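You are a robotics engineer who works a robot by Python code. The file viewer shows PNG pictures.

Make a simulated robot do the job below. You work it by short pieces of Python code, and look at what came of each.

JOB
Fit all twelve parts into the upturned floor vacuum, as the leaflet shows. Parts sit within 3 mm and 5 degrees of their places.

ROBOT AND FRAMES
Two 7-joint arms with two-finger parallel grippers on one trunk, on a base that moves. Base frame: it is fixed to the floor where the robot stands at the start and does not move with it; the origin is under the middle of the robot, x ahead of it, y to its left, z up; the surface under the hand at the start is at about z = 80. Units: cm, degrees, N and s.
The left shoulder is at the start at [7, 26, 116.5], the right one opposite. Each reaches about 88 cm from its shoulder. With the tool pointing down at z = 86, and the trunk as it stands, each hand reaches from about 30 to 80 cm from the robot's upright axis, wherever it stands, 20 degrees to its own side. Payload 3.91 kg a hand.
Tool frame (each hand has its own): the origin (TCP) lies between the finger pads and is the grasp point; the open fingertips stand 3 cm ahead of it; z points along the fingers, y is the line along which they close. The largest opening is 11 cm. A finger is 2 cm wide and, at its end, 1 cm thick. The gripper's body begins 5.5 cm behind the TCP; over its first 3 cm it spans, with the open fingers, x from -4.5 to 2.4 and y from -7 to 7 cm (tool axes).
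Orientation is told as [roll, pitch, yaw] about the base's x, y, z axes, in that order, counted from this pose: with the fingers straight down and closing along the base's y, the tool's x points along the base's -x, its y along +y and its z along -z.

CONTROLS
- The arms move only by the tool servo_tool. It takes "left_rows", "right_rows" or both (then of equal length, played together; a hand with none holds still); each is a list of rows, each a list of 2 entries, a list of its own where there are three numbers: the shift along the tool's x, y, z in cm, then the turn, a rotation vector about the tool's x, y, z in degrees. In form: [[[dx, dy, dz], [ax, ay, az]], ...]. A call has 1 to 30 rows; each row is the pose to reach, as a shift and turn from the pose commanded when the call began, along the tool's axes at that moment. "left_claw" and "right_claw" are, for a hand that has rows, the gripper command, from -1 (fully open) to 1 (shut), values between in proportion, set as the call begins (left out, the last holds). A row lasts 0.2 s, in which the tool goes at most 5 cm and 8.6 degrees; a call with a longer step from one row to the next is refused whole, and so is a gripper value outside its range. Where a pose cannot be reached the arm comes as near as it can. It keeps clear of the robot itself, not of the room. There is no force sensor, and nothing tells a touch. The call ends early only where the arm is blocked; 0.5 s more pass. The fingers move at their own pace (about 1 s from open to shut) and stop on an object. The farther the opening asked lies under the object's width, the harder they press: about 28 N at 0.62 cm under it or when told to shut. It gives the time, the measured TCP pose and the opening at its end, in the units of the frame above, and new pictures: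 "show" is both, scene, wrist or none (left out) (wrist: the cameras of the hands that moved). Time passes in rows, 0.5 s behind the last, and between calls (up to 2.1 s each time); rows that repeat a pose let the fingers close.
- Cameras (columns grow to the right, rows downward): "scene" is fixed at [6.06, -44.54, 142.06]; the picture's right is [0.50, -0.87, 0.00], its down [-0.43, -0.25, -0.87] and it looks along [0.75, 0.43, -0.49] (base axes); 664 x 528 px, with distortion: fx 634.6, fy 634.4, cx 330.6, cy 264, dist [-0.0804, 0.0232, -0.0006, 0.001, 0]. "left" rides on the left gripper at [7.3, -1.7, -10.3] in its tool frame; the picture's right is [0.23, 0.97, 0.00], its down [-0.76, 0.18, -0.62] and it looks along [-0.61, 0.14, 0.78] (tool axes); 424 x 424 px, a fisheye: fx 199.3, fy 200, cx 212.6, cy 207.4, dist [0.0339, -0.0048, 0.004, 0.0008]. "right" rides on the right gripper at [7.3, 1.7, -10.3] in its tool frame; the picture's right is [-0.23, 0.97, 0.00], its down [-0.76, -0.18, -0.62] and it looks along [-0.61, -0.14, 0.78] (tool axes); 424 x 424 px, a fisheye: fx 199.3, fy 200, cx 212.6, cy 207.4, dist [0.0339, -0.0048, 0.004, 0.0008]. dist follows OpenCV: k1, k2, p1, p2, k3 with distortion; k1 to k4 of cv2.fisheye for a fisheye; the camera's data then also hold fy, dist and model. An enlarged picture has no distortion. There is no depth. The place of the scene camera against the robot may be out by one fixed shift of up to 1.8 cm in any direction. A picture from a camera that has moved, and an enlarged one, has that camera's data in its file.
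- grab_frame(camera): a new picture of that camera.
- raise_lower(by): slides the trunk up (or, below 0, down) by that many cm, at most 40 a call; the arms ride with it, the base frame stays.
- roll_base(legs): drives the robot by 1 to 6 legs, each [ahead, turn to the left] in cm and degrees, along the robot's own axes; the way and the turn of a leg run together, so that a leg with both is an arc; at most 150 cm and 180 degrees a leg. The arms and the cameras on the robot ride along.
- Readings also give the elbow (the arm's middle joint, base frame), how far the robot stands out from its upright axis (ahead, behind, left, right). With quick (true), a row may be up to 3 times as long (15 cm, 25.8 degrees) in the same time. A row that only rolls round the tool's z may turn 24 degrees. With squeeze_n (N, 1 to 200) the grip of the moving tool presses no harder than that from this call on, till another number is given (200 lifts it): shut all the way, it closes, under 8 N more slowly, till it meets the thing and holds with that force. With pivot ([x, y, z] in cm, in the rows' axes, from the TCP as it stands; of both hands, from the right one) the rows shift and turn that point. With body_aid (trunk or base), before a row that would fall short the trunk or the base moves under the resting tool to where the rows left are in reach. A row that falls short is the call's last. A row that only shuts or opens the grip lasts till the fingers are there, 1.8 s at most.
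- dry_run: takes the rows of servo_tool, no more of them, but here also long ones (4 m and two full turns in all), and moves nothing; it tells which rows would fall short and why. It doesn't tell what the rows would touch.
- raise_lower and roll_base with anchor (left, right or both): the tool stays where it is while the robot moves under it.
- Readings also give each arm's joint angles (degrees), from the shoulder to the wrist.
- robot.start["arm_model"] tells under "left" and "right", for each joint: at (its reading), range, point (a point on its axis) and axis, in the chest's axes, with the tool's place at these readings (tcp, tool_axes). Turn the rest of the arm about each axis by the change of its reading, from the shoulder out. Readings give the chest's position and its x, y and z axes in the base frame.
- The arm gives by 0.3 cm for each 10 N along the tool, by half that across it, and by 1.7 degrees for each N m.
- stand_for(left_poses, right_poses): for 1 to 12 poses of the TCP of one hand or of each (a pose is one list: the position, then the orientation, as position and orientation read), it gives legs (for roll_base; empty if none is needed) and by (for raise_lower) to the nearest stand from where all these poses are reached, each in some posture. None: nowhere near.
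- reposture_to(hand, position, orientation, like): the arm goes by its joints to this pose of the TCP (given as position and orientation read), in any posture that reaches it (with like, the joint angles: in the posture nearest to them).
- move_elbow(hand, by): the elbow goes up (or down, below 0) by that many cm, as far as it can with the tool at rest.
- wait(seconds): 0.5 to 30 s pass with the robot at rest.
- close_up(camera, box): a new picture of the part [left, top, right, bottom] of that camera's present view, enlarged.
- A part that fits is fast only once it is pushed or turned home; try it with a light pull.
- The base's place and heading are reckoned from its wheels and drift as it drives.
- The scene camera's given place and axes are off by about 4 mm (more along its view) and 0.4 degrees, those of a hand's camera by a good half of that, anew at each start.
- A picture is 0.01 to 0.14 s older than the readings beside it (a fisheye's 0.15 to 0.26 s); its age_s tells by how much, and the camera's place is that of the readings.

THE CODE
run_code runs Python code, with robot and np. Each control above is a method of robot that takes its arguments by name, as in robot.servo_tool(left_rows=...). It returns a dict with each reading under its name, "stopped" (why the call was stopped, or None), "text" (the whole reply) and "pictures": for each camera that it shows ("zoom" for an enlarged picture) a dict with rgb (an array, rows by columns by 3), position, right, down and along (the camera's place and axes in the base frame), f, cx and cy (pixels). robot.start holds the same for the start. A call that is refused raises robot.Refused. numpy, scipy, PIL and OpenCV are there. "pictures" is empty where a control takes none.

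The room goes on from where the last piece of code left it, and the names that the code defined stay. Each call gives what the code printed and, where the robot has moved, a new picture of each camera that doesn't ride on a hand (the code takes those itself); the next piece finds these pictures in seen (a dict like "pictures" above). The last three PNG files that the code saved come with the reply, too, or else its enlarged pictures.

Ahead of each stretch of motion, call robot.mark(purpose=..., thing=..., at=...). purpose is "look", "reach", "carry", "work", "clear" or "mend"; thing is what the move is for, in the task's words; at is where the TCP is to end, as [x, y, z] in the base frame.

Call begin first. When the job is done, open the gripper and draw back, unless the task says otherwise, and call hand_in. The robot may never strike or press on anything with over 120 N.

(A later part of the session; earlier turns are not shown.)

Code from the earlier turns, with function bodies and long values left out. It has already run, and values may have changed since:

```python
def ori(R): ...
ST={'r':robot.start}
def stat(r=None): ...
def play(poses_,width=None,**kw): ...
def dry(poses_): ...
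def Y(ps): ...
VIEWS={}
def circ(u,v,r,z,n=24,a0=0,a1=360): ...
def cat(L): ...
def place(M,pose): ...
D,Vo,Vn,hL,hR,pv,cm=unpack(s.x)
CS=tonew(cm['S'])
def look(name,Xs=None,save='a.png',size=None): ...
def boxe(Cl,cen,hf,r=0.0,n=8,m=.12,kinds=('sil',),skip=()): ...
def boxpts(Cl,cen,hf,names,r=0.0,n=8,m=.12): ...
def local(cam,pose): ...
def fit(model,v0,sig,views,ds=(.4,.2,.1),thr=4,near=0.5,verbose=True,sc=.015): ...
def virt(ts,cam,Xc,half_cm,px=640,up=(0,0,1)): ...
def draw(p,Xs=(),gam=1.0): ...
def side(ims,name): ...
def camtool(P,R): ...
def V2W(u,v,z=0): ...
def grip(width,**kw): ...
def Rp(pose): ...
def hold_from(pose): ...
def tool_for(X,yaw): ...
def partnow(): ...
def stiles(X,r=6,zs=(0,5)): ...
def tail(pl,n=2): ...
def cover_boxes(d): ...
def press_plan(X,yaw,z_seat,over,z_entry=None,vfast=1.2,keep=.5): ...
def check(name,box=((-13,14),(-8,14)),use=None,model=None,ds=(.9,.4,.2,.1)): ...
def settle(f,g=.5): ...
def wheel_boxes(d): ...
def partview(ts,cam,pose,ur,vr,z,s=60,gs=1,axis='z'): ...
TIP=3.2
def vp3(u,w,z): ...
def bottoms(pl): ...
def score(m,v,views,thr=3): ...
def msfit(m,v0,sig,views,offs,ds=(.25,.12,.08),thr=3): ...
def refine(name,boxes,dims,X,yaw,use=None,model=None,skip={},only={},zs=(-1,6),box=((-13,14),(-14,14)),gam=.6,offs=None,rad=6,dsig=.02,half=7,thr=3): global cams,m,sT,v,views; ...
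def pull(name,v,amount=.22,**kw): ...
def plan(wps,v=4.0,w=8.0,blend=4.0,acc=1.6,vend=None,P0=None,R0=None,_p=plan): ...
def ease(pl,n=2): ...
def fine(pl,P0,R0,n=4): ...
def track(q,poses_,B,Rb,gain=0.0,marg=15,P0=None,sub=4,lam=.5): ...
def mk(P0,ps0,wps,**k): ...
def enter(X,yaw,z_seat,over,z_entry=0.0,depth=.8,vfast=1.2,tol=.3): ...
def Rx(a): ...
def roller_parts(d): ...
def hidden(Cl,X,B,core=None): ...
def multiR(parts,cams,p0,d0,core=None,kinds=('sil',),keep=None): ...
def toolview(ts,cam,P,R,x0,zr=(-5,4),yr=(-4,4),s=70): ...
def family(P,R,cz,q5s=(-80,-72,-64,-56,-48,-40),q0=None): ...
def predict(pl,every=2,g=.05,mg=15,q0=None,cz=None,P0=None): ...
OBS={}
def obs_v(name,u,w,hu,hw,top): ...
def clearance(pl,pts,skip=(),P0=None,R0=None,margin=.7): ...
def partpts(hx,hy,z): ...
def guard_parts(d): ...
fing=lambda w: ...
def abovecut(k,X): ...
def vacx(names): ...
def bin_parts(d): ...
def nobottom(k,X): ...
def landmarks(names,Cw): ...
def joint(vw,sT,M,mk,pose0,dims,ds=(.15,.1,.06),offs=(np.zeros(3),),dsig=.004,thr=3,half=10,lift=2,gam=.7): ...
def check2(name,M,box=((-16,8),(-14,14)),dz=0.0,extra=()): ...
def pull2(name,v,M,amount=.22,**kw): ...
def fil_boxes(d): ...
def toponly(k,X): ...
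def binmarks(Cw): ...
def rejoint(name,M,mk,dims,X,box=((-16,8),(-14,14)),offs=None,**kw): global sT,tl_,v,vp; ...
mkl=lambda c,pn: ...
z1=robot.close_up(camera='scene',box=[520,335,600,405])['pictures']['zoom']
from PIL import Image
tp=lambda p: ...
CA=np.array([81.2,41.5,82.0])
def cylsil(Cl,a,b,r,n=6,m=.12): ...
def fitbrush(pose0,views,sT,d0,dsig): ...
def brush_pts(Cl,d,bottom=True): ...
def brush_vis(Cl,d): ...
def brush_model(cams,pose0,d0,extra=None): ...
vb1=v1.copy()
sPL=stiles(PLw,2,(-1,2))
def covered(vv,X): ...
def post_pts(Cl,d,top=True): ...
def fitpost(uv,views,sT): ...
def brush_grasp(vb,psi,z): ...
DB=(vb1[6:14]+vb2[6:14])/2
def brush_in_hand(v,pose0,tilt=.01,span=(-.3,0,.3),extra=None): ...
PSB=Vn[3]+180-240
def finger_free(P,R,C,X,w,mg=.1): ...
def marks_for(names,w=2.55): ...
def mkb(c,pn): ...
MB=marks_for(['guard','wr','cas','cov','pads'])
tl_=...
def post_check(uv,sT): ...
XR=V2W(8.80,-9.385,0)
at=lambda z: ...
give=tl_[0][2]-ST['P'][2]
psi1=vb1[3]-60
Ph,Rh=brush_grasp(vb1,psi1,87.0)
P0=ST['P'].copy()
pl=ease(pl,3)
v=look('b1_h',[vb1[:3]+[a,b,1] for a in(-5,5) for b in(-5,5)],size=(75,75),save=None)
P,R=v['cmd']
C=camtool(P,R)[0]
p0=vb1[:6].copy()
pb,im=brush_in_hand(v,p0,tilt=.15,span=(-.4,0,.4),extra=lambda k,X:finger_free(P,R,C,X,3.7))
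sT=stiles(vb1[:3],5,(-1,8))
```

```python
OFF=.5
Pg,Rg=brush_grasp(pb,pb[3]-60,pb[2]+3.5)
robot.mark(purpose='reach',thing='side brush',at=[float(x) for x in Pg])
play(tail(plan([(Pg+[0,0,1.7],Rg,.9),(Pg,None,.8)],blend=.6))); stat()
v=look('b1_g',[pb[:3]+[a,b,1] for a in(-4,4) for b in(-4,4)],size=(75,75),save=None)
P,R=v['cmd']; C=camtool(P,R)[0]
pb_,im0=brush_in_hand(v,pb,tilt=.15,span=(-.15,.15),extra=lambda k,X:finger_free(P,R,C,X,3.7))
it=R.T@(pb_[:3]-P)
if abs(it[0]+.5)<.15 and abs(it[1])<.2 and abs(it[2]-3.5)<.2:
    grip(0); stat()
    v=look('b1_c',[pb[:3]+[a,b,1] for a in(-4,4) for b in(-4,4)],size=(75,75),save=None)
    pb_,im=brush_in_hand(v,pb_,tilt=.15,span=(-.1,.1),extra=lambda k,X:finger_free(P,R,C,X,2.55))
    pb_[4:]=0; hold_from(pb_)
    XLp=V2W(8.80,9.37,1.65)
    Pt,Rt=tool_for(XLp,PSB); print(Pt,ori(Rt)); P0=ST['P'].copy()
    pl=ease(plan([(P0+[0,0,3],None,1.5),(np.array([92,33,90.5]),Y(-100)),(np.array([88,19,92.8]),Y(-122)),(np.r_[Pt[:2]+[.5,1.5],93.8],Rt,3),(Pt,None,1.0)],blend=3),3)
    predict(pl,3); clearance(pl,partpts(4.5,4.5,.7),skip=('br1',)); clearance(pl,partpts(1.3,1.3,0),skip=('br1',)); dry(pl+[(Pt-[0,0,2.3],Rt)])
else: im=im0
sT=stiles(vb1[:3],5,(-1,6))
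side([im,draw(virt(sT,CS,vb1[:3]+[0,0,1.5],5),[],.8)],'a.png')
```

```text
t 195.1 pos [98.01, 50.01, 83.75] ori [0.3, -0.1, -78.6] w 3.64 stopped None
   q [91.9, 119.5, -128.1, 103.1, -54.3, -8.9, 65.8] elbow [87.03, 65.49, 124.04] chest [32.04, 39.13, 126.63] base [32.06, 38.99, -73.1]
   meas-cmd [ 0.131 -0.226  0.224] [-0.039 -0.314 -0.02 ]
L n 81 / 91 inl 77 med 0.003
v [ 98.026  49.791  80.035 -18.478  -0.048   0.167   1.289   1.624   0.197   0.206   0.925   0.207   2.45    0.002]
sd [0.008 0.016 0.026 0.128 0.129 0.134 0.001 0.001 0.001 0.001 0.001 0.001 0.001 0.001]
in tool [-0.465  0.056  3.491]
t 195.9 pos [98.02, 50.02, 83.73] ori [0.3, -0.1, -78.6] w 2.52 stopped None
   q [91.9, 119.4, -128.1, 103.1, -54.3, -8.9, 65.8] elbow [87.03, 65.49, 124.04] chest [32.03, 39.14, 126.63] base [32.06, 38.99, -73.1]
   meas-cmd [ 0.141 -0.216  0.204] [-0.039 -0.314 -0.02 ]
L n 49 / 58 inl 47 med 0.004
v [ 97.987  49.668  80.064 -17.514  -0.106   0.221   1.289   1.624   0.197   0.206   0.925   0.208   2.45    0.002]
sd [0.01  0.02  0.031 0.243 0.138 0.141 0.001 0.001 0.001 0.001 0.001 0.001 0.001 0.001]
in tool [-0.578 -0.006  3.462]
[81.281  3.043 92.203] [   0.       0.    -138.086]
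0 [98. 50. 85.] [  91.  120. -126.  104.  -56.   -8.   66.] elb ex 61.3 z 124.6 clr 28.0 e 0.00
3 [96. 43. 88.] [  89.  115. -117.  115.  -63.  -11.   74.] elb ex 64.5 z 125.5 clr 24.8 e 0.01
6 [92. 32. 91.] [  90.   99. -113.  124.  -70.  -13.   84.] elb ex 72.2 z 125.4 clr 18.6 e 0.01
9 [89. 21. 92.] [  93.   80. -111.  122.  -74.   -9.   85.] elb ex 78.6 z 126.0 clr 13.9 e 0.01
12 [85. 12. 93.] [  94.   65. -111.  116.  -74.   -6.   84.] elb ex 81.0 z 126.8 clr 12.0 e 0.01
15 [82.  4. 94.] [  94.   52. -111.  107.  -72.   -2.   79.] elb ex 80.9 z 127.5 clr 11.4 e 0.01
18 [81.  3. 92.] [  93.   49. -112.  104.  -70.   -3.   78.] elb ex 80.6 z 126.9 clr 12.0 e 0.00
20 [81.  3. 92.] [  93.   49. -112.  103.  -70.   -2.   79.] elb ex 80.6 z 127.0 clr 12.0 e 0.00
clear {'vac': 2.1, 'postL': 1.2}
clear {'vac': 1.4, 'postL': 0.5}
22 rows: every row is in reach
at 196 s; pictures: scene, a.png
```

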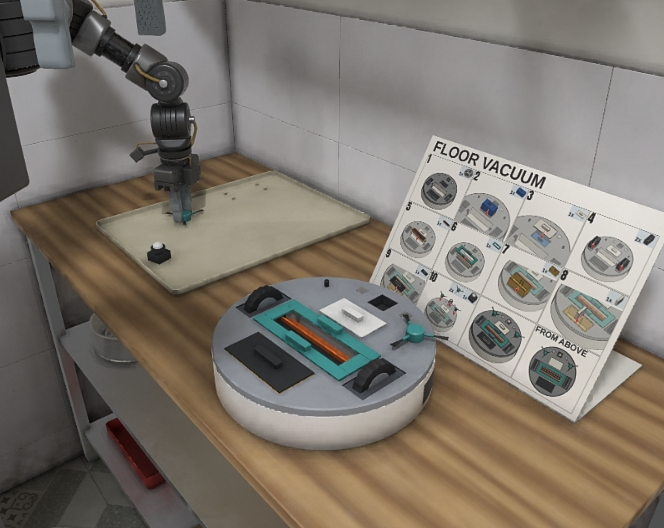

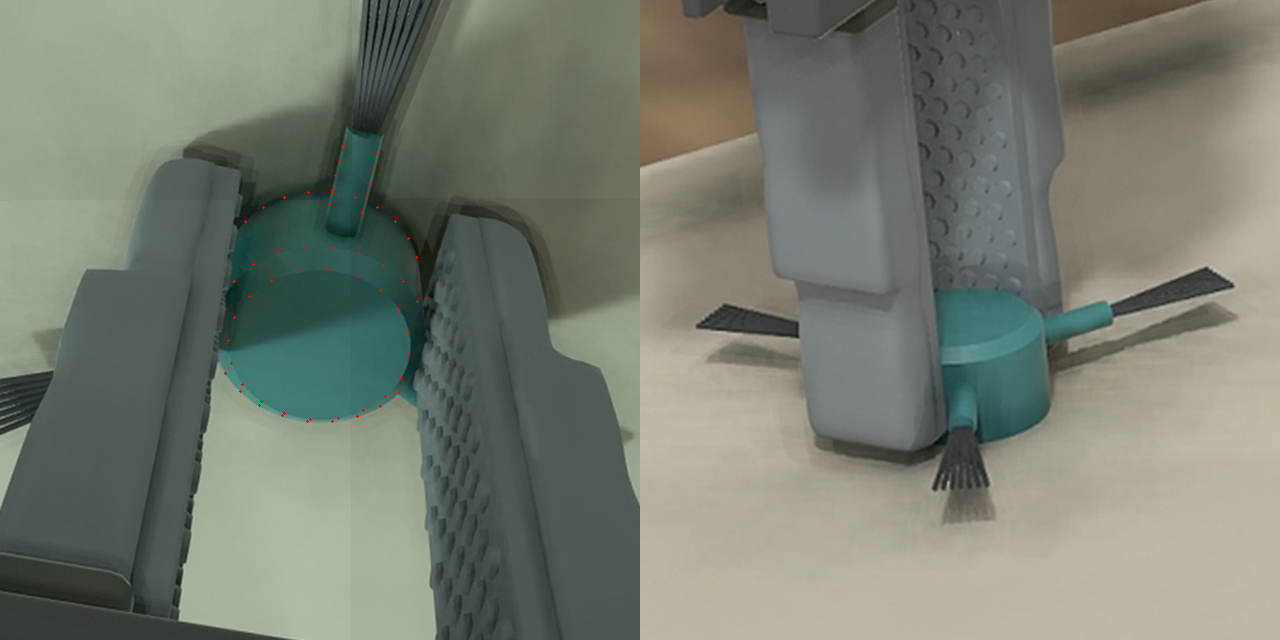

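```python
robot.mark(purpose='carry',thing='side brush',at=[float(x) for x in Pt])
play(pl); stat()
v=look('b1_p',[V2W(u,w) for u in np.linspace(-6,15,4) for w in np.linspace(-6,16,4)],size=(75,75),save=None)
sT=stiles(XLp,5,(-2,4))
MB=marks_for(['guard','wl','cas','cov','pads']); pn=partnow()
vp,tl_=joint(v,sT,MB,lambda c:mkb(c,pn),pn,DB,offs=[np.array([a,b,0]) for a in(-.15,0,.15) for b in(-.15,0,.15)],dsig=.001,thr=2,half=14,lift=1)
print('yaw err',(vp[3]-PSB+60)%120-60)
post_check((8.80,9.37),sT); post_check((8.80,9.37),sPL)
draw(virt(sT,CS,XLp,4,700),[],.8).save('b.png')
```

```text
t 200.2 pos [81.33, 2.97, 92.29] ori [0.3, 0.4, -138.1] w 2.52 stopped None
   q [93.8, 49.1, -111.9, 104.0, -71.2, -2.4, 79.2] elbow [92.55, 21.89, 127.0] chest [32.08, 39.14, 126.11] base [32.06, 38.99, -73.1]
   meas-cmd [ 0.049 -0.073  0.087] [ 0.044 -0.498 -0.015]
M n 121 / 292 inl 114 med 0.006
L n 59 / 65 inl 56 med 0.004
S n 62 / 64 inl 61 med 0.004
v [ 80.723   2.57   88.879 -76.684   0.436   0.482   1.289   1.625   0.197   0.205   0.924   0.208   2.45    0.002  -0.152   0.437  -0.055  -0.822  -0.371
  -0.245]
sd [0.007 0.006 0.005 0.15  0.179 0.157 0.001 0.001 0.001 0.001 0.001 0.001 0.001 0.001 0.015 0.017 0.009 0.043 0.041 0.032]
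vision-cmd [-0.146 -0.093  0.204] [ 0.419 -0.835  0.036]
in vac [8.707 9.246 1.788] yaw-vac 30.33598067719268 tilt [0.436 0.482] in tool [-0.616 -0.009  3.519] was [-0.578 -0.006  3.462]
yaw err 0.33598067719266567
S n 20 / 20 inl 20 med 0.010
v [8.801 9.364]
sd [0.008 0.009]
S n 20 / 20 inl 20 med 0.001
v [8.797 9.342]
sd [0.008 0.008]
at 200 s; pictures: scene, a.png, b.png
```

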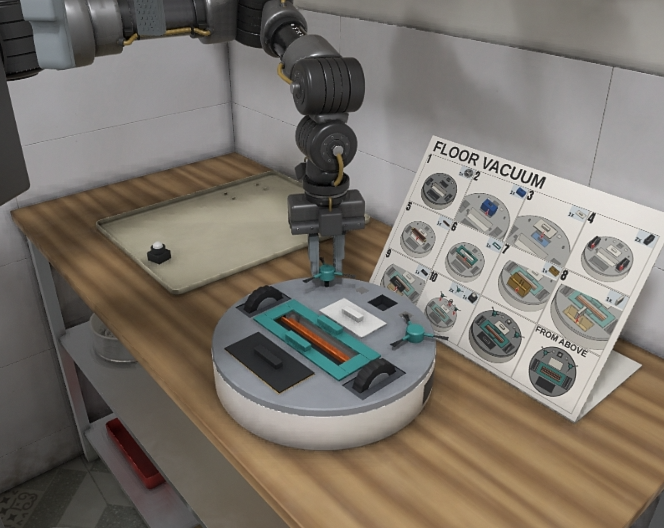

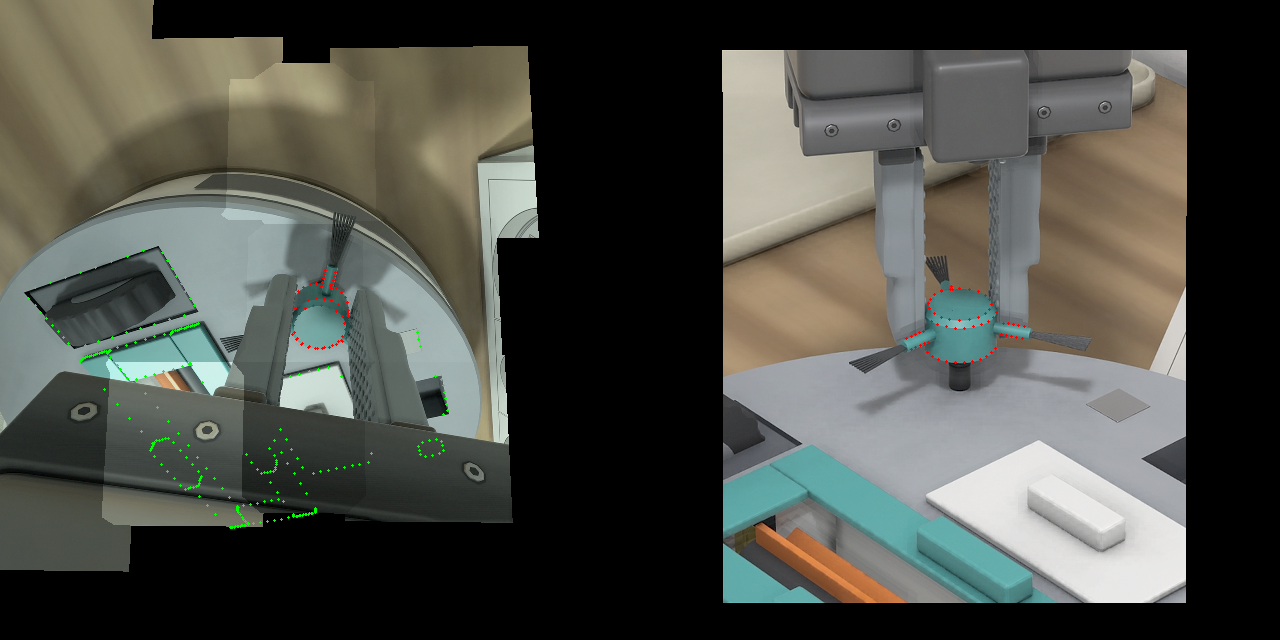

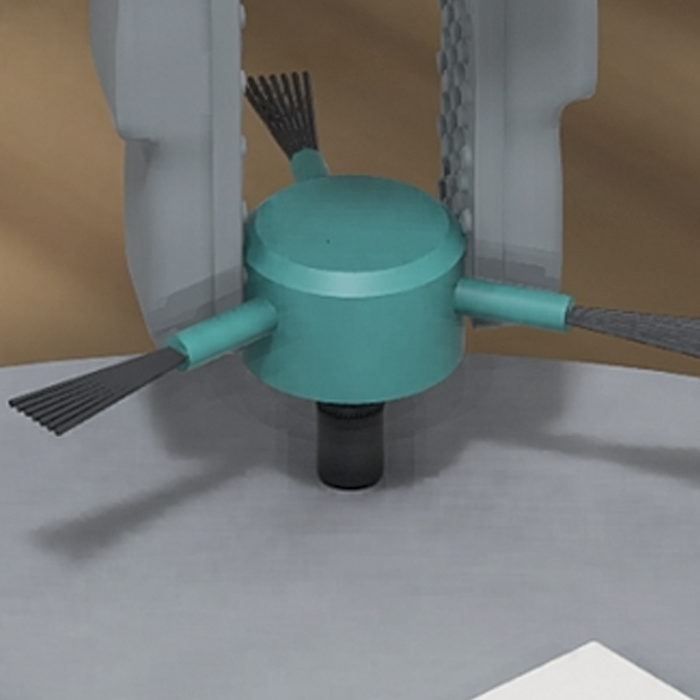

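```python
ST['P'],ST['R']=tl_; hold_from(vp)
XLp=V2W(8.80,9.365,0)
R=tool_for(XLp,PSB)[1]; at=lambda z: np.r_[XLp[:2],Vn[2]+z]-R@ST['hp']
robot.mark(purpose='work',thing='side brush',at=[float(x) for x in at(0)])
lag0=ST['r']['left_position'][2]-ST['P'][2]
play(plan([(at(1.45),R,.3),(at(.5),None,.4)],blend=.05)); stat()
lag=ST['r']['left_position'][2]-ST['P'][2]-lag0; print('lag',lag)
if lag<.25:
    play(tail(plan([(at(-.68),None,.4)],blend=.05))); stat()
rejoint('b1_in',MB,mkb,DB,XLp,box=((-6,15),(-3,16)),offs=[np.array([0,0,z]) for z in (0,.4,.6,.8)],dsig=.001,thr=2,half=8,lift=1)
print('yaw err',(vp[3]-PSB+60)%120-60)
```

```text
t 201.5 pos [81.42, 3.02, 91.01] ori [0.6, -0.3, -138.5] w 2.52 stopped None
   q [92.0, 49.5, -112.1, 103.4, -69.3, -3.9, 77.7] elbow [92.3, 21.99, 125.97] chest [32.1, 39.15, 126.11] base [32.06, 38.99, -73.1]
   meas-cmd [ 0.14  -0.048 -0.103] [-0.494  0.348 -0.12 ]
lag 0.014525451834643377
t 202.7 pos [81.28, 3.1, 90.47] ori [0.9, -0.4, -138.5] w 2.52 stopped None
   q [91.2, 49.5, -112.0, 103.0, -68.7, -4.6, 77.3] elbow [92.48, 22.06, 125.68] chest [31.98, 39.29, 126.11] base [32.06, 38.98, -73.1]
   meas-cmd [-0.     0.032  0.537] [-0.785  0.224 -0.119]
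M n 87 / 292 inl 75 med 0.008
L n 59 / 65 inl 57 med 0.006
S n 64 / 64 inl 62 med 0.004
v [ 80.838   2.696  87.069 -77.467   0.193  -0.241   1.29    1.624   0.197   0.206   0.924   0.208   2.45    0.001  -0.174   0.274  -0.529   0.356  -0.457
  -0.348]
sd [0.007 0.007 0.005 0.157 0.175 0.168 0.001 0.001 0.001 0.001 0.001 0.001 0.001 0.001 0.019 0.02  0.009 0.06  0.056 0.04 ]
vision-cmd [-0.033  0.082  0.632] [-0.622 -0.263  0.007]
in vac [ 8.781  9.401 -0.022] yaw-vac 29.553625773199727 tilt [ 0.193 -0.241] in tool [-0.611 -0.     3.495] was [-0.616 -0.009  3.519]
yaw err -0.4463742268002875
at 203 s; pictures: scene, a.png
```

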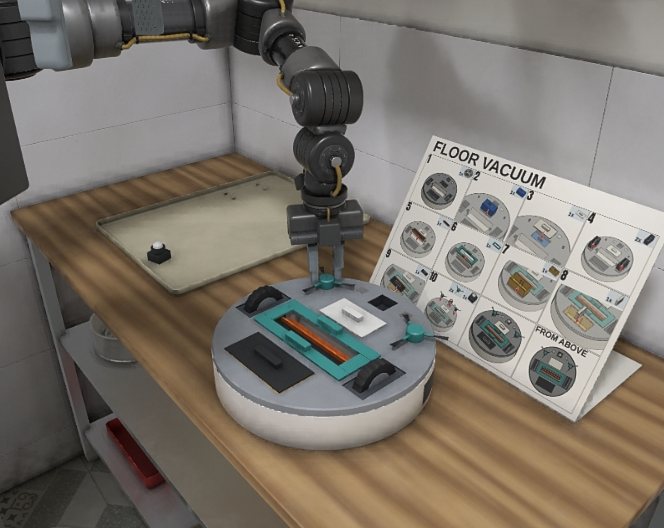

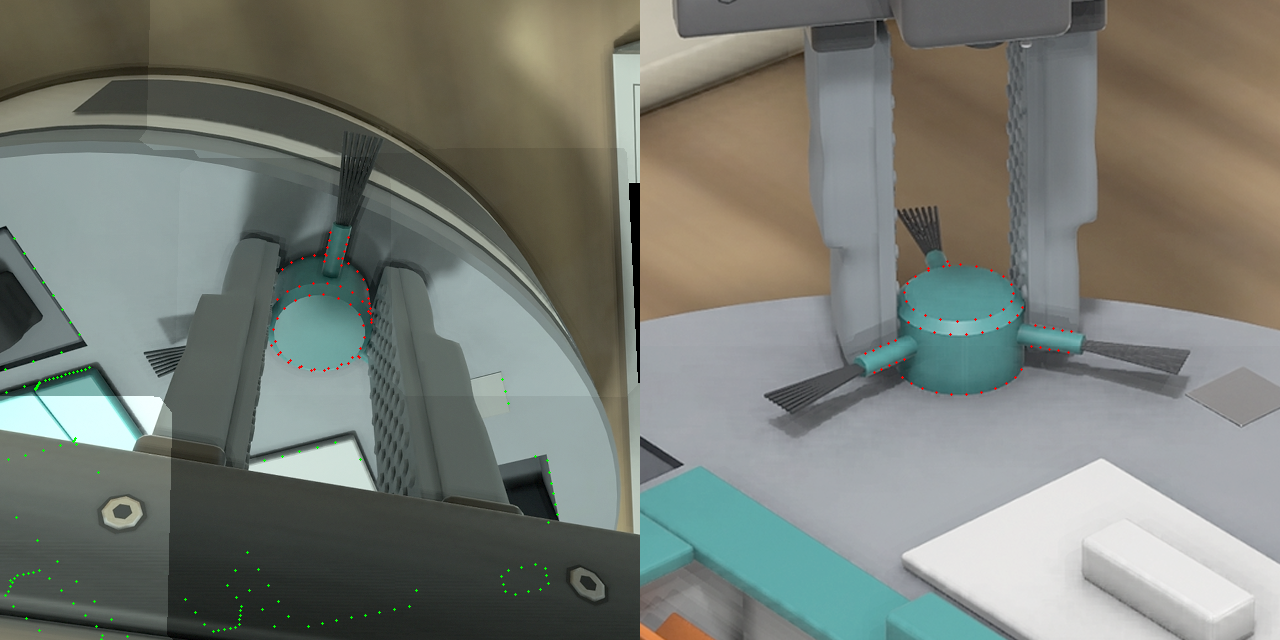

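```python
give=tl_[0][2]-ST['P'][2]
play(tail(plan([(ST['P']+[0,0,give+.22],None)],v=.6))); stat()
rejoint('b1_pull',MB,mkb,DB,XLp,box=((-6,15),(-3,16)),offs=[np.array([0,0,z]) for z in (-.2,0)],dsig=.001,thr=2,half=8,lift=1)
sC=stiles(CA,4,(-2,3))
ims=[draw(virt(VIEWS[k]['t'],VIEWS[k]['cam'],CA,3.2,560),[],.55) for k in('cov_h','bin_h')]+[draw(virt(sC,CS,CA,3.2,560),[],.55)]
side(ims,'b.png')
```

```text
t 203.6 pos [81.4, 2.94, 90.52] ori [0.7, -0.3, -138.4] w 2.52 stopped None
   q [91.4, 49.6, -111.8, 103.4, -69.1, -4.6, 77.6] elbow [92.63, 22.23, 125.78] chest [32.12, 39.18, 126.08] base [32.06, 38.98, -73.1]
   meas-cmd [ 0.12  -0.128 -0.265] [-0.569  0.281 -0.02 ]
M n 86 / 292 inl 79 med 0.010
L n 59 / 65 inl 57 med 0.007
S n 63 / 64 inl 61 med 0.006
v [ 80.851   2.65   87.106 -77.557   0.132  -0.182   1.29    1.625   0.197   0.205   0.924   0.208   2.45    0.002  -0.054  -0.16    0.125   0.178  -0.144
  -0.228]
sd [0.007 0.007 0.005 0.157 0.183 0.169 0.001 0.001 0.001 0.001 0.001 0.001 0.001 0.001 0.018 0.022 0.009 0.062 0.051 0.037]
vision-cmd [-0.007  0.025 -0.174] [-0.291 -0.105 -0.092]
in vac [8.807 9.36  0.015] yaw-vac 29.463184576040632 tilt [ 0.132 -0.182] in tool [-0.62   0.006  3.504] was [-0.616 -0.009  3.519]
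at 204 s; pictures: scene, a.png, b.png
```

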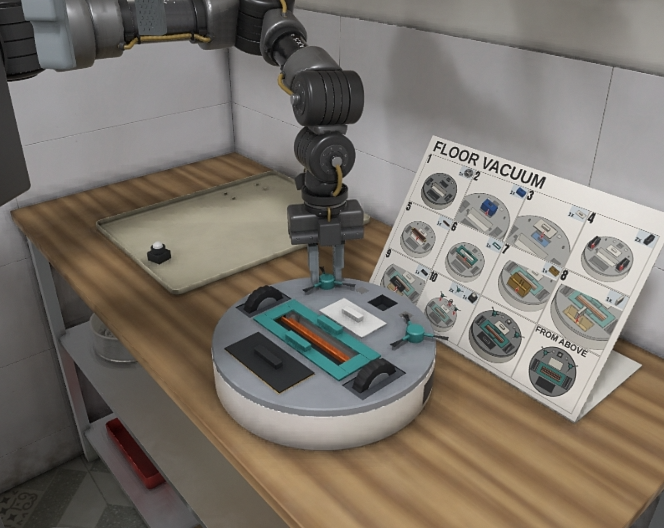

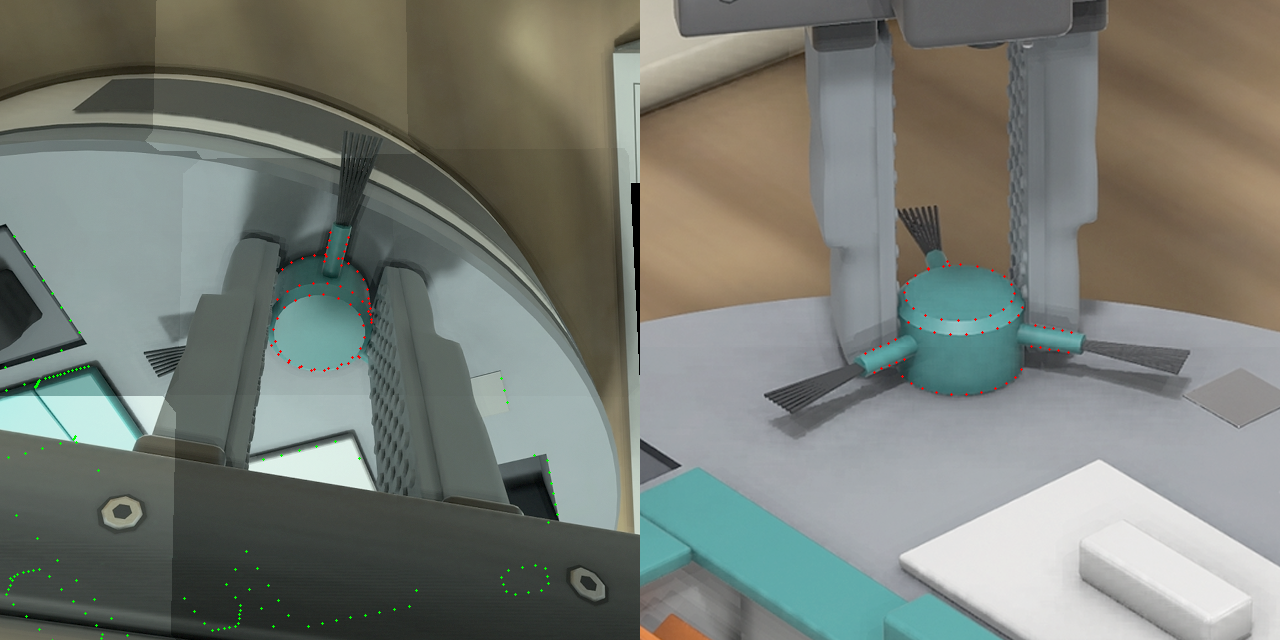

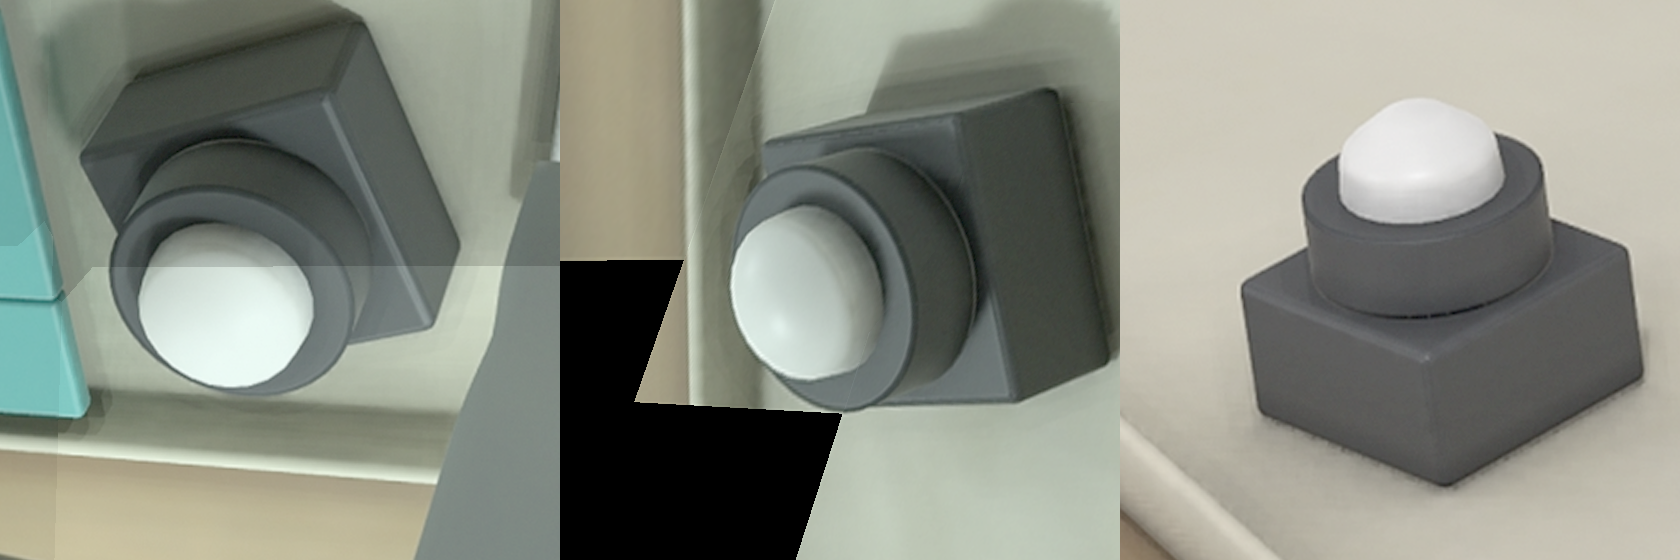

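```python
def caster_pts(Cl,d,names):
    hx,hy,hb,rc,hc,rb=d[:6]
    az=np.degrees(np.arctan2(Cl[1],Cl[0])); el=np.degrees(np.arctan2(Cl[2]-2.5,np.hypot(*Cl[:2])))
    L=boxpts(Cl,(0,0,hb/2),(hx,hy,hb/2),names,r=.07,n=9)
    L+=circ(0,0,rc-.015,hc-.02,14,az+95,az+265)+circ(0,0,rc-.02,hc-.02,14,az-80,az+80)+circ(0,0,rc-.01,hb+.02,10,az-70,az+70)
    if el<70: L+=cylsil(Cl,(0,0,hb+.05),(0,0,hc-.05),rc,4)
    L+=circ(0,0,rb,hc,12,az-75,az+75)
    return cat(L)
def caster_vis(Cl,d,names):
    hx,hy,hb,rc,hc,rb=d[:6]; X,T=caster_pts(Cl,d,names)
    D_=Cl-X; s=np.linspace(.03,6,200)[None,:,None]; Q=X[:,None]+s*(D_/np.linalg.norm(D_,axis=1)[:,None])[:,None]
    rr=np.hypot(Q[...,0],Q[...,1]); z=Q[...,2]; far=(s[...,0]>.45)
    oncol=(np.hypot(X[:,0],X[:,1])<rc+.01)[:,None]
    h1=(rr<np.where(oncol,rc-.08,rc+.06))&(z>hb)&(z<hc-np.where(oncol,.06,-.05))
    onball=(np.hypot(X[:,0],X[:,1])<rb+.01)[:,None]
    h2=(~onball)&(z>hc)&(rr<(rb+.08)*np.sqrt(np.clip(1-((z-hc-.3)/.9).clip(0)**2,0,1)))
    return ~(h1|h2).any(1)
def caster_model(cams,pose0,d0,extra=None,bottom=True):
    Cl={k:local(c,pose0) for k,c in cams.items()}; nm={}; vis={}
    for k in cams:
        nm[k]=[n for n in boxe(Cl[k],(0,0,d0[2]/2),(d0[0],d0[1],d0[2]/2),kinds=('sil','in')) if bottom or '+z' in n]
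        vis[k]=caster_vis(Cl[k],d0,nm[k])
        if extra: vis[k]&=extra(k,place(caster_pts(Cl[k],d0,nm[k]),pose0)[0])
    def m(v,k,cam=None):
        cam=cams[k] if cam is None else cam
        X,T=caster_pts(Cl[k],v[6:12],nm[k]); return (cam,)+place((X[vis[k]],T[vis[k]]),v[:6])
    return m
dc=np.array([1.6,1.6,1.75,1.4,2.75,.93]); pc=np.array([81.2,41.5,80.27,0,0,0])
cams={k:VIEWS[k]['cam'] for k in('cov_h','bin_h')}; cams['S']=CS; ts={k:VIEWS[k]['t'] for k in('cov_h','bin_h')}; ts['S']=sC; ks=list(cams)
m0=caster_model(cams,pc,dc)
def m(v,k):
    i=ks.index(k); return m0(v,k,(cams[k][0]+v[12+3*i:15+3*i],cams[k][1]))
v0=np.r_[pc,dc,np.zeros(9)]
side([draw(virt(ts[k],m(v0,k)[0],CA,3.2,560),[m(v0,k)[1]],.55) for k in ts],'a.png')
```

```text
at 204 s; pictures: a.png
```

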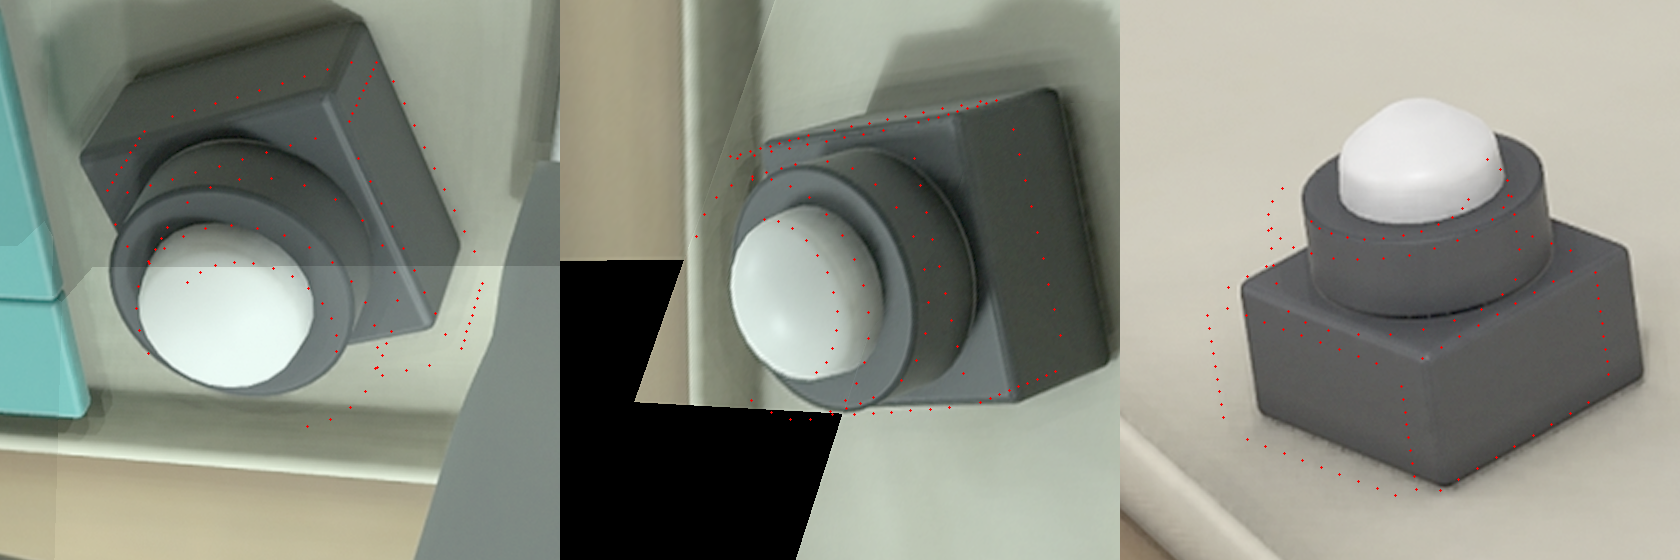

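```python
pc=np.array([81.9,41.55,80.27,2,0,0]); m0=caster_model(cams,pc,dc)
v0=np.r_[pc,dc,np.zeros(9)]
for i,k in enumerate(ks):
    best=None
    for a in(-.3,0,.3):
        for b in(-.3,0,.3):
            def m1(w,kk):
                vv=v0.copy(); vv[12+3*i:15+3*i]=w[:3]; vv[3]=w[3]; return m(vv,kk)
            w=fit(m1,[a,b,0,2],[.3,.3,.1,4],{k:ts[k]},ds=(.2,.1),thr=2,verbose=False); s=score(m1,w,{k:ts[k]},2)
            if best is None or s>best[0]: best=(s,w)
    v0[12+3*i:15+3*i]=best[1][:3]; print(k,best); yw=best[1][3]
mu=v0[12:].reshape(-1,3).mean(0); v0[:3]-=mu; v0[12:]-=np.tile(mu,3); v0[3]=yw
vc=fit(m,v0,[.5,.5,.1,5,.01,.01]+[.05,.05,.1,.05,.1,.05]+[.15]*9,ts,ds=(.15,.1,.06),thr=2)
side([draw(virt(ts[k],m(vc,k)[0],CA+[.6,0,0],3.2,560),[m(vc,k)[1]],.55) for k in ts],'a.png'); print(D[9:12])
```

```text
cov_h (np.int64(84), array([ 0.152, -0.002, -0.028, -0.407]))
bin_h (np.int64(68), array([-0.128, -0.035, -0.171, -1.636]))
S (np.int64(78), array([ 0.331,  0.238, -0.091, -1.245]))
cov_h n 104 / 120 inl 99 med 0.008
bin_h n 114 / 122 inl 89 med 0.013
S n 104 / 119 inl 87 med 0.007
v [81.803 41.483 80.36  -1.618 -0.    -0.001  1.603  1.6    1.757  1.386  2.813  0.957  0.058 -0.068  0.086 -0.298 -0.11  -0.08   0.239  0.178  0.009]
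sd [0.09  0.094 0.071 0.109 0.01  0.01  0.004 0.004 0.007 0.003 0.008 0.005 0.093 0.091 0.069 0.099 0.096 0.073 0.117 0.113 0.088]
[12.01   1.683  1.701]
at 204 s; pictures: a.png
```

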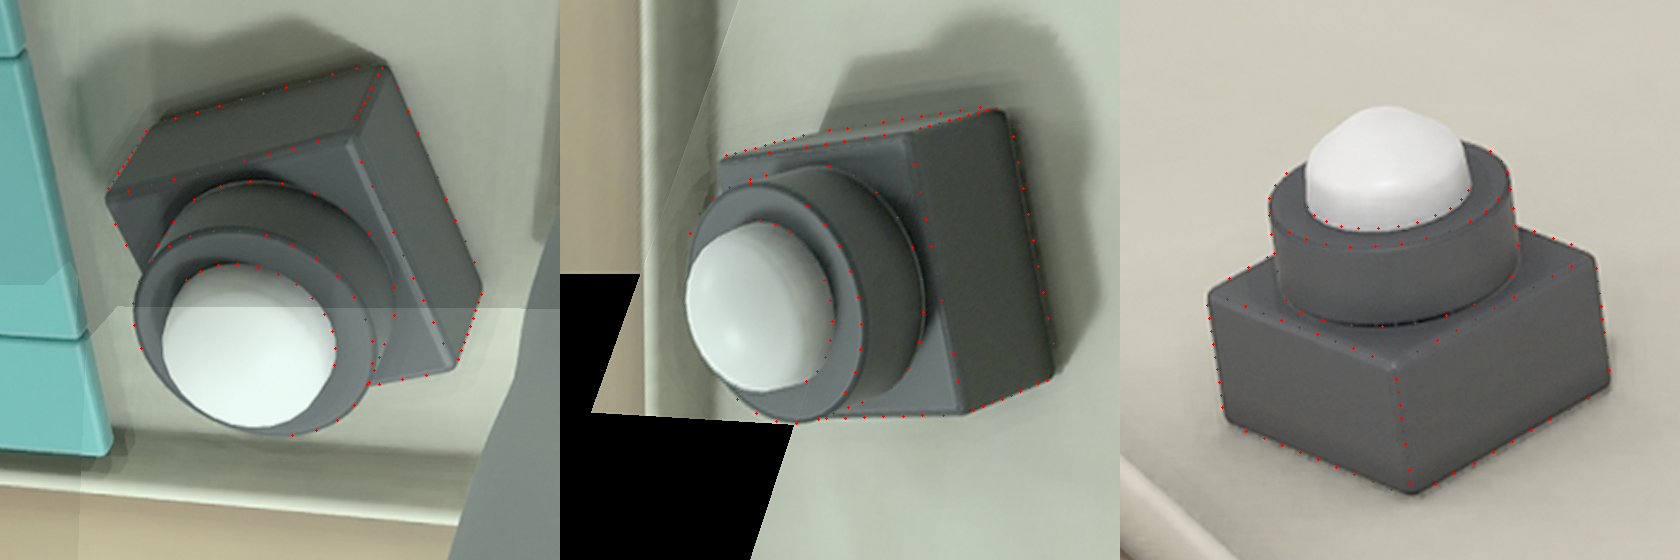

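```python
def caster_pts2(Cl,d,names,o):
    X,T=caster_pts(Cl,d,names); nb=9*len(names); X=X.copy(); X[nb:-12,:2]+=o[:2]; X[-12:,:2]+=o[2:4]; return X,T
Cl={k:local(c,vc[:6]) for k,c in cams.items()}; nm={k:boxe(Cl[k],(0,0,.88),(1.6,1.6,.88),kinds=('sil','in')) for k in ks}; vis={k:caster_vis(Cl[k],vc[6:12],nm[k]) for k in ks}
def m2(v,k):
    i=ks.index(k); X,T=caster_pts2(Cl[k],v[6:12],nm[k],v[21:25]); return ((cams[k][0]+v[12+3*i:15+3*i],cams[k][1]),)+place((X[vis[k]],T[vis[k]]),v[:6])
res=[]
for hb,hc in ((1.7,2.7),(1.75,2.75),(1.8,2.8),(1.7,2.75),(1.75,2.7)):
  for yw in (-1.6,-.5):
    w0=np.r_[vc,0,0,0,0]; w0[8]=hb; w0[10]=hc; w0[3]=yw
    w=fit(m2,w0,[.5,.5,.1,5,.01,.01]+[.05,.05,.1,.05,.1,.05]+[.15]*9+[.1]*4,ts,ds=(.2,.12,.06),thr=2,verbose=False); res.append((score(m2,w,ts,2),w))
res.sort(key=lambda r:-r[0])
for s,w in res[:5]: print(s,w[:4],w[6:12],w[21:])
w=res[0][1]
side([draw(virt(ts[k],m2(w,k)[0],CA+[.6,0,0],2.8,640),[m2(w,k)[1]],.55) for k in ts],'a.png')
```

```text
262 [81.881 41.472 80.395 -1.454] [1.614 1.589 1.782 1.376 2.826 0.957] [-0.023 -0.013 -0.034 -0.018]
262 [81.881 41.47  80.397 -1.454] [1.614 1.589 1.779 1.376 2.824 0.957] [-0.023 -0.012 -0.034 -0.017]
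260 [81.881 41.47  80.397 -1.455] [1.614 1.589 1.779 1.376 2.824 0.957] [-0.023 -0.012 -0.034 -0.018]
259 [81.881 41.469 80.397 -1.455] [1.614 1.589 1.778 1.375 2.824 0.957] [-0.023 -0.012 -0.034 -0.018]
259 [81.881 41.469 80.397 -1.455] [1.614 1.589 1.778 1.375 2.824 0.957] [-0.023 -0.012 -0.034 -0.018]
at 204 s; pictures: a.png
```

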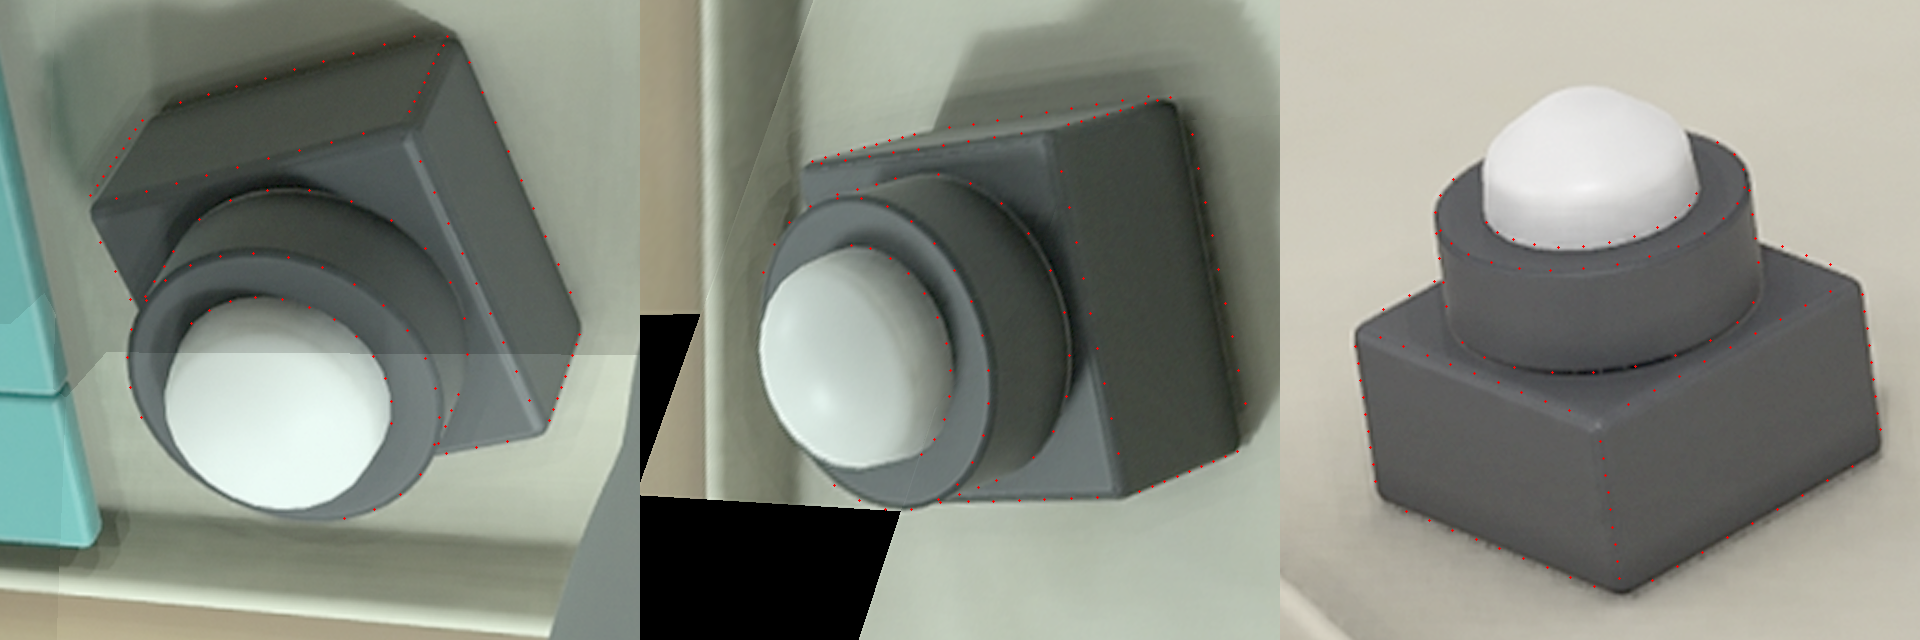

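```python
DC=np.array([1.6,1.6,1.76,1.38,2.81,.957])
pc=np.array([81.75,41.5,80.3,-1.5,0,0]); psic=-121.5
OBS.pop('br1'); OBS['hubL']=('cyl',XLp[:2],0,1.3,0,Vn[2]+1.65); OBS['armL']=('cyl',XLp[:2],0,4.9,0,Vn[2]+1.2); OBS['caster']=('box',pc[:2],0,1.7,1.7,84.3)
P0=ST['P'].copy(); Ph=np.r_[pc[:2],88.6]; Rh=Y(psic); zg=pc[2]+1.76+.3+TIP
pl=plan([(P0+[0,0,1.7],None,1.2),(P0+[0,0,2.9],None,1.6),(np.array([87.5,16,92.6]),Y(-133)),(np.array([88.5,28,91]),Y(-127)),(Ph+[1,-1,.8],Rh,3),(Ph,None,1.2)],blend=5)
pl=ease(pl,3); predict(pl,2); clearance(pl[2:],fing(4.1),P0=pl[1][0],R0=pl[1][1])
dn=plan([(np.r_[pc[:2],zg],None)],v=.9,P0=Ph,R0=Rh); predict(pl+dn,0); dry(pl+dn)
XC=V2W(12.01,0,0); Pt=np.r_[XC[:2],Vn[2]+.5+1.76+.3+TIP]; print(Pt)
back=plan([(np.r_[pc[:2],zg+2.5],None,1.5),(np.array([88.5,28,91]),Y(-127)),(np.array([88,15,93.2]),Y(-133)),(Pt+[1.2,5,2.2],Y(-137)),(Pt+[0,0,1.5],None,2),(Pt,None,1)],P0=np.r_[pc[:2],zg],R0=Rh,blend=4)
predict(pl+dn+back,3)
dry(pl[::2]+dn[-1:]+back[::2]+[(Pt-[0,0,3],Y(-137))])
Image.fromarray(z1['rgb'][::4,::4]).save('a.png')
```

```text
0 [81.  3. 92.] [  93.   49. -112.  104.  -71.   -3.   79.] elb ex 80.7 z 126.3 clr 12.6 e 0.00
2 [82.  5. 94.] [  96.   52. -112.  107.  -72.   -2.   80.] elb ex 80.9 z 127.5 clr 11.4 e 0.00
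4 [85. 11. 93.] [  97.   63. -114.  115.  -72.   -5.   79.] elb ex 81.1 z 127.2 clr 11.6 e 0.02
6 [88. 18. 92.] [  98.   75. -117.  121.  -72.   -8.   76.] elb ex 79.8 z 126.4 clr 12.9 e 0.02
8 [88. 26. 91.] [  97.   87. -118.  127.  -73.  -12.   74.] elb ex 76.9 z 125.3 clr 15.4 e 0.01
10 [87. 32. 91.] [  96.   97. -120.  134.  -73.  -17.   73.] elb ex 73.3 z 124.4 clr 18.4 e 0.01
12 [84. 37. 90.] [  93.  105. -122.  140.  -71.  -22.   72.] elb ex 69.7 z 124.1 clr 21.4 e 0.01
14 [82. 41. 89.] [  92.  111. -125.  143.  -68.  -27.   68.] elb ex 66.1 z 124.0 clr 24.3 e 0.00
16 [82. 41. 89.] [  92.  112. -127.  143.  -67.  -28.   67.] elb ex 65.8 z 123.9 clr 24.6 e 0.00
18 [82. 42. 89.] [  91.  112. -127.  143.  -67.  -28.   67.] elb ex 65.8 z 124.0 clr 24.5 e 0.00
18 [82. 42. 89.] [  91.  112. -127.  143.  -67.  -28.   67.] elb ex 65.8 z 124.0 clr 24.5 e 0.00
clear {'vac': 2.5, 'caster': 1.1, 'hubL': 1.2, 'armL': 1.6}
3 [83.  8. 93.] [  96.   57. -113.  111.  -72.   -4.   80.] elb ex 81.2 z 127.4 clr 11.4 e 0.01
22 [82. 42. 86.] [  94.  110. -137.  138.  -58.  -32.   61.] elb ex 66.7 z 123.1 clr 24.3 e 0.00
23 rows: every row is in reach
[81.174 -7.238 92.851]
0 [81.  3. 92.] [  93.   49. -112.  104.  -71.   -3.   79.] elb ex 80.7 z 126.3 clr 12.6 e 0.00
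3 [83.  8. 93.] [  96.   57. -113.  111.  -72.   -4.   80.] elb ex 81.2 z 127.4 clr 11.4 e 0.01
6 [88. 18. 92.] [  98.   75. -117.  121.  -72.   -8.   76.] elb ex 79.8 z 126.4 clr 12.9 e 0.02
9 [88. 29. 91.] [  97.   92. -119.  131.  -73.  -14.   73.] elb ex 75.1 z 124.8 clr 17.0 e 0.01
12 [84. 37. 90.] [  93.  105. -122.  140.  -71.  -22.   72.] elb ex 69.7 z 124.1 clr 21.4 e 0.01
15 [82. 41. 89.] [  92.  112. -127.  143.  -67.  -28.   67.] elb ex 65.9 z 123.9 clr 24.5 e 0.00
18 [82. 42. 89.] [  91.  112. -127.  143.  -67.  -28.   67.] elb ex 65.8 z 124.0 clr 24.5 e 0.00
21 [82. 42. 86.] [  93.  110. -135.  139.  -60.  -31.   62.] elb ex 66.4 z 123.3 clr 24.4 e 0.00
24 [82. 41. 88.] [  91.  110. -128.  142.  -65.  -28.   67.] elb ex 66.8 z 124.0 clr 23.7 e 0.01
27 [87. 31. 90.] [  95.   95. -119.  133.  -72.  -17.   73.] elb ex 73.9 z 124.5 clr 17.9 e 0.02
30 [88. 20. 92.] [  98.   78. -116.  122.  -73.   -8.   75.] elb ex 79.2 z 126.2 clr 13.4 e 0.01
33 [86.  9. 94.] [  98.   60. -115.  110.  -72.   -2.   77.] elb ex 81.2 z 127.9 clr 10.9 e 0.01
36 [82. -2. 95.] [  98.   43. -114.   93.  -71.    5.   75.] elb ex 79.8 z 128.9 clr 10.9 e 0.01
39 [81. -7. 94.] [  96.   35. -115.   80.  -69.    8.   72.] elb ex 77.9 z 128.0 clr 12.7 e 0.00
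40 [81. -7. 93.] [  95.   34. -115.   79.  -68.    8.   72.] elb ex 77.8 z 127.5 clr 13.1 e 0.00
21 rows: every row is in reach
at 204 s; pictures: scene, a.png
```

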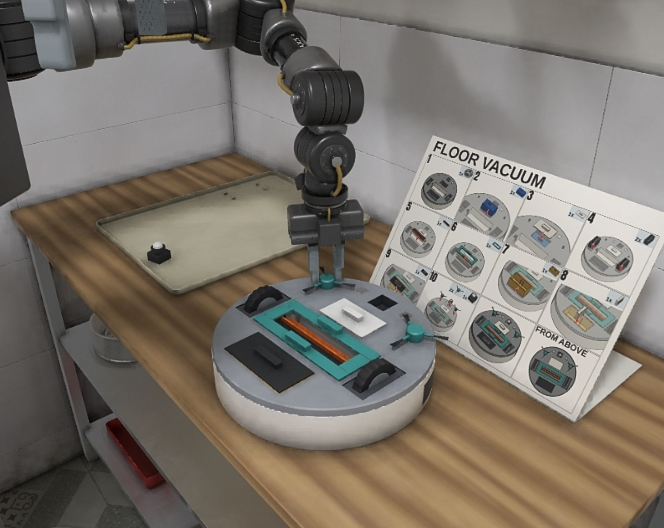

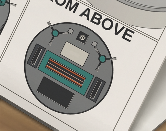

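```python
robot.mark(purpose='clear',thing='side brush',at=[float(x) for x in P0+[0,0,2.9]])
grip(4.1)
robot.mark(purpose='reach',thing='caster',at=[float(pc[0]),float(pc[1]),float(zg)])
play(pl); stat()
v=look('c_h',[pc[:3]+[a,b,z] for a in(-3,3) for b in(-3,3) for z in(0,4)],size=(70,70),save=None)
def gam_tiles(ts,g=.55): return [dict(t,rgb=(255*(t['rgb']/255.)**g).astype(np.uint8)) for t in ts]
def caster_in_hand(v,pose0,w,tilt=.15,span=(-.3,0,.3),dsig=.001):
    P,R=v['cmd']; cam=camtool(P,R); m=caster_model({'L':cam},pose0,DC,lambda k,X:finger_free(P,R,cam[0],X,w)); best=None; vs={'L':gam_tiles(v['t'])}
    sig=[.5,.5,.4,5,tilt,tilt]+list(np.broadcast_to(dsig,6))
    for a in span:
        for b in span:
            v0=np.r_[pose0,DC]; v0[:2]+=a,b
            v1=fit(m,v0,sig,vs,ds=(.25,.12,.07),thr=2,verbose=False); s=score(m,v1,vs,2)
            if best is None or s>best[0]: best=(s,v1)
    v1=fit(m,best[1],sig,vs,ds=(.06,),thr=2); print('in tool',R.T@(v1[:3]-P))
    return v1,draw(virt(v['t'],cam,v1[:3]+[0,0,1.6],3.5,760),[m(v1,'L')[1]],.55)
pcf,im=caster_in_hand(v,pc,4.1)
sT=stiles(pc[:3],4,(-1,8))
side([im,draw(virt(sT,CS,pc[:3]+[0,0,3.5],6,760),[],.7)],'a.png')
```

```text
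t 208.3 pos [82.05, 41.69, 88.02] ori [-0.2, -0.5, -122.1] w 4.13 stopped None
   q [89.1, 112.0, -128.6, 140.6, -61.7, -28.8, 62.2] elbow [89.86, 61.63, 124.89] chest [32.08, 39.2, 126.63] base [32.06, 38.99, -73.1]
   meas-cmd [ 0.3   0.19 -0.58] [-0.32   0.433 -0.601]
L n 120 / 127 inl 114 med 0.011
v [81.647 41.47  80.912 -1.933  0.306 -0.223  1.601  1.6    1.76   1.38   2.81   0.957]
sd [0.005 0.009 0.023 0.165 0.118 0.105 0.001 0.001 0.001 0.001 0.001 0.001]
in tool [-0.079 -0.072  7.688]
at 208 s; pictures: scene, a.png
```

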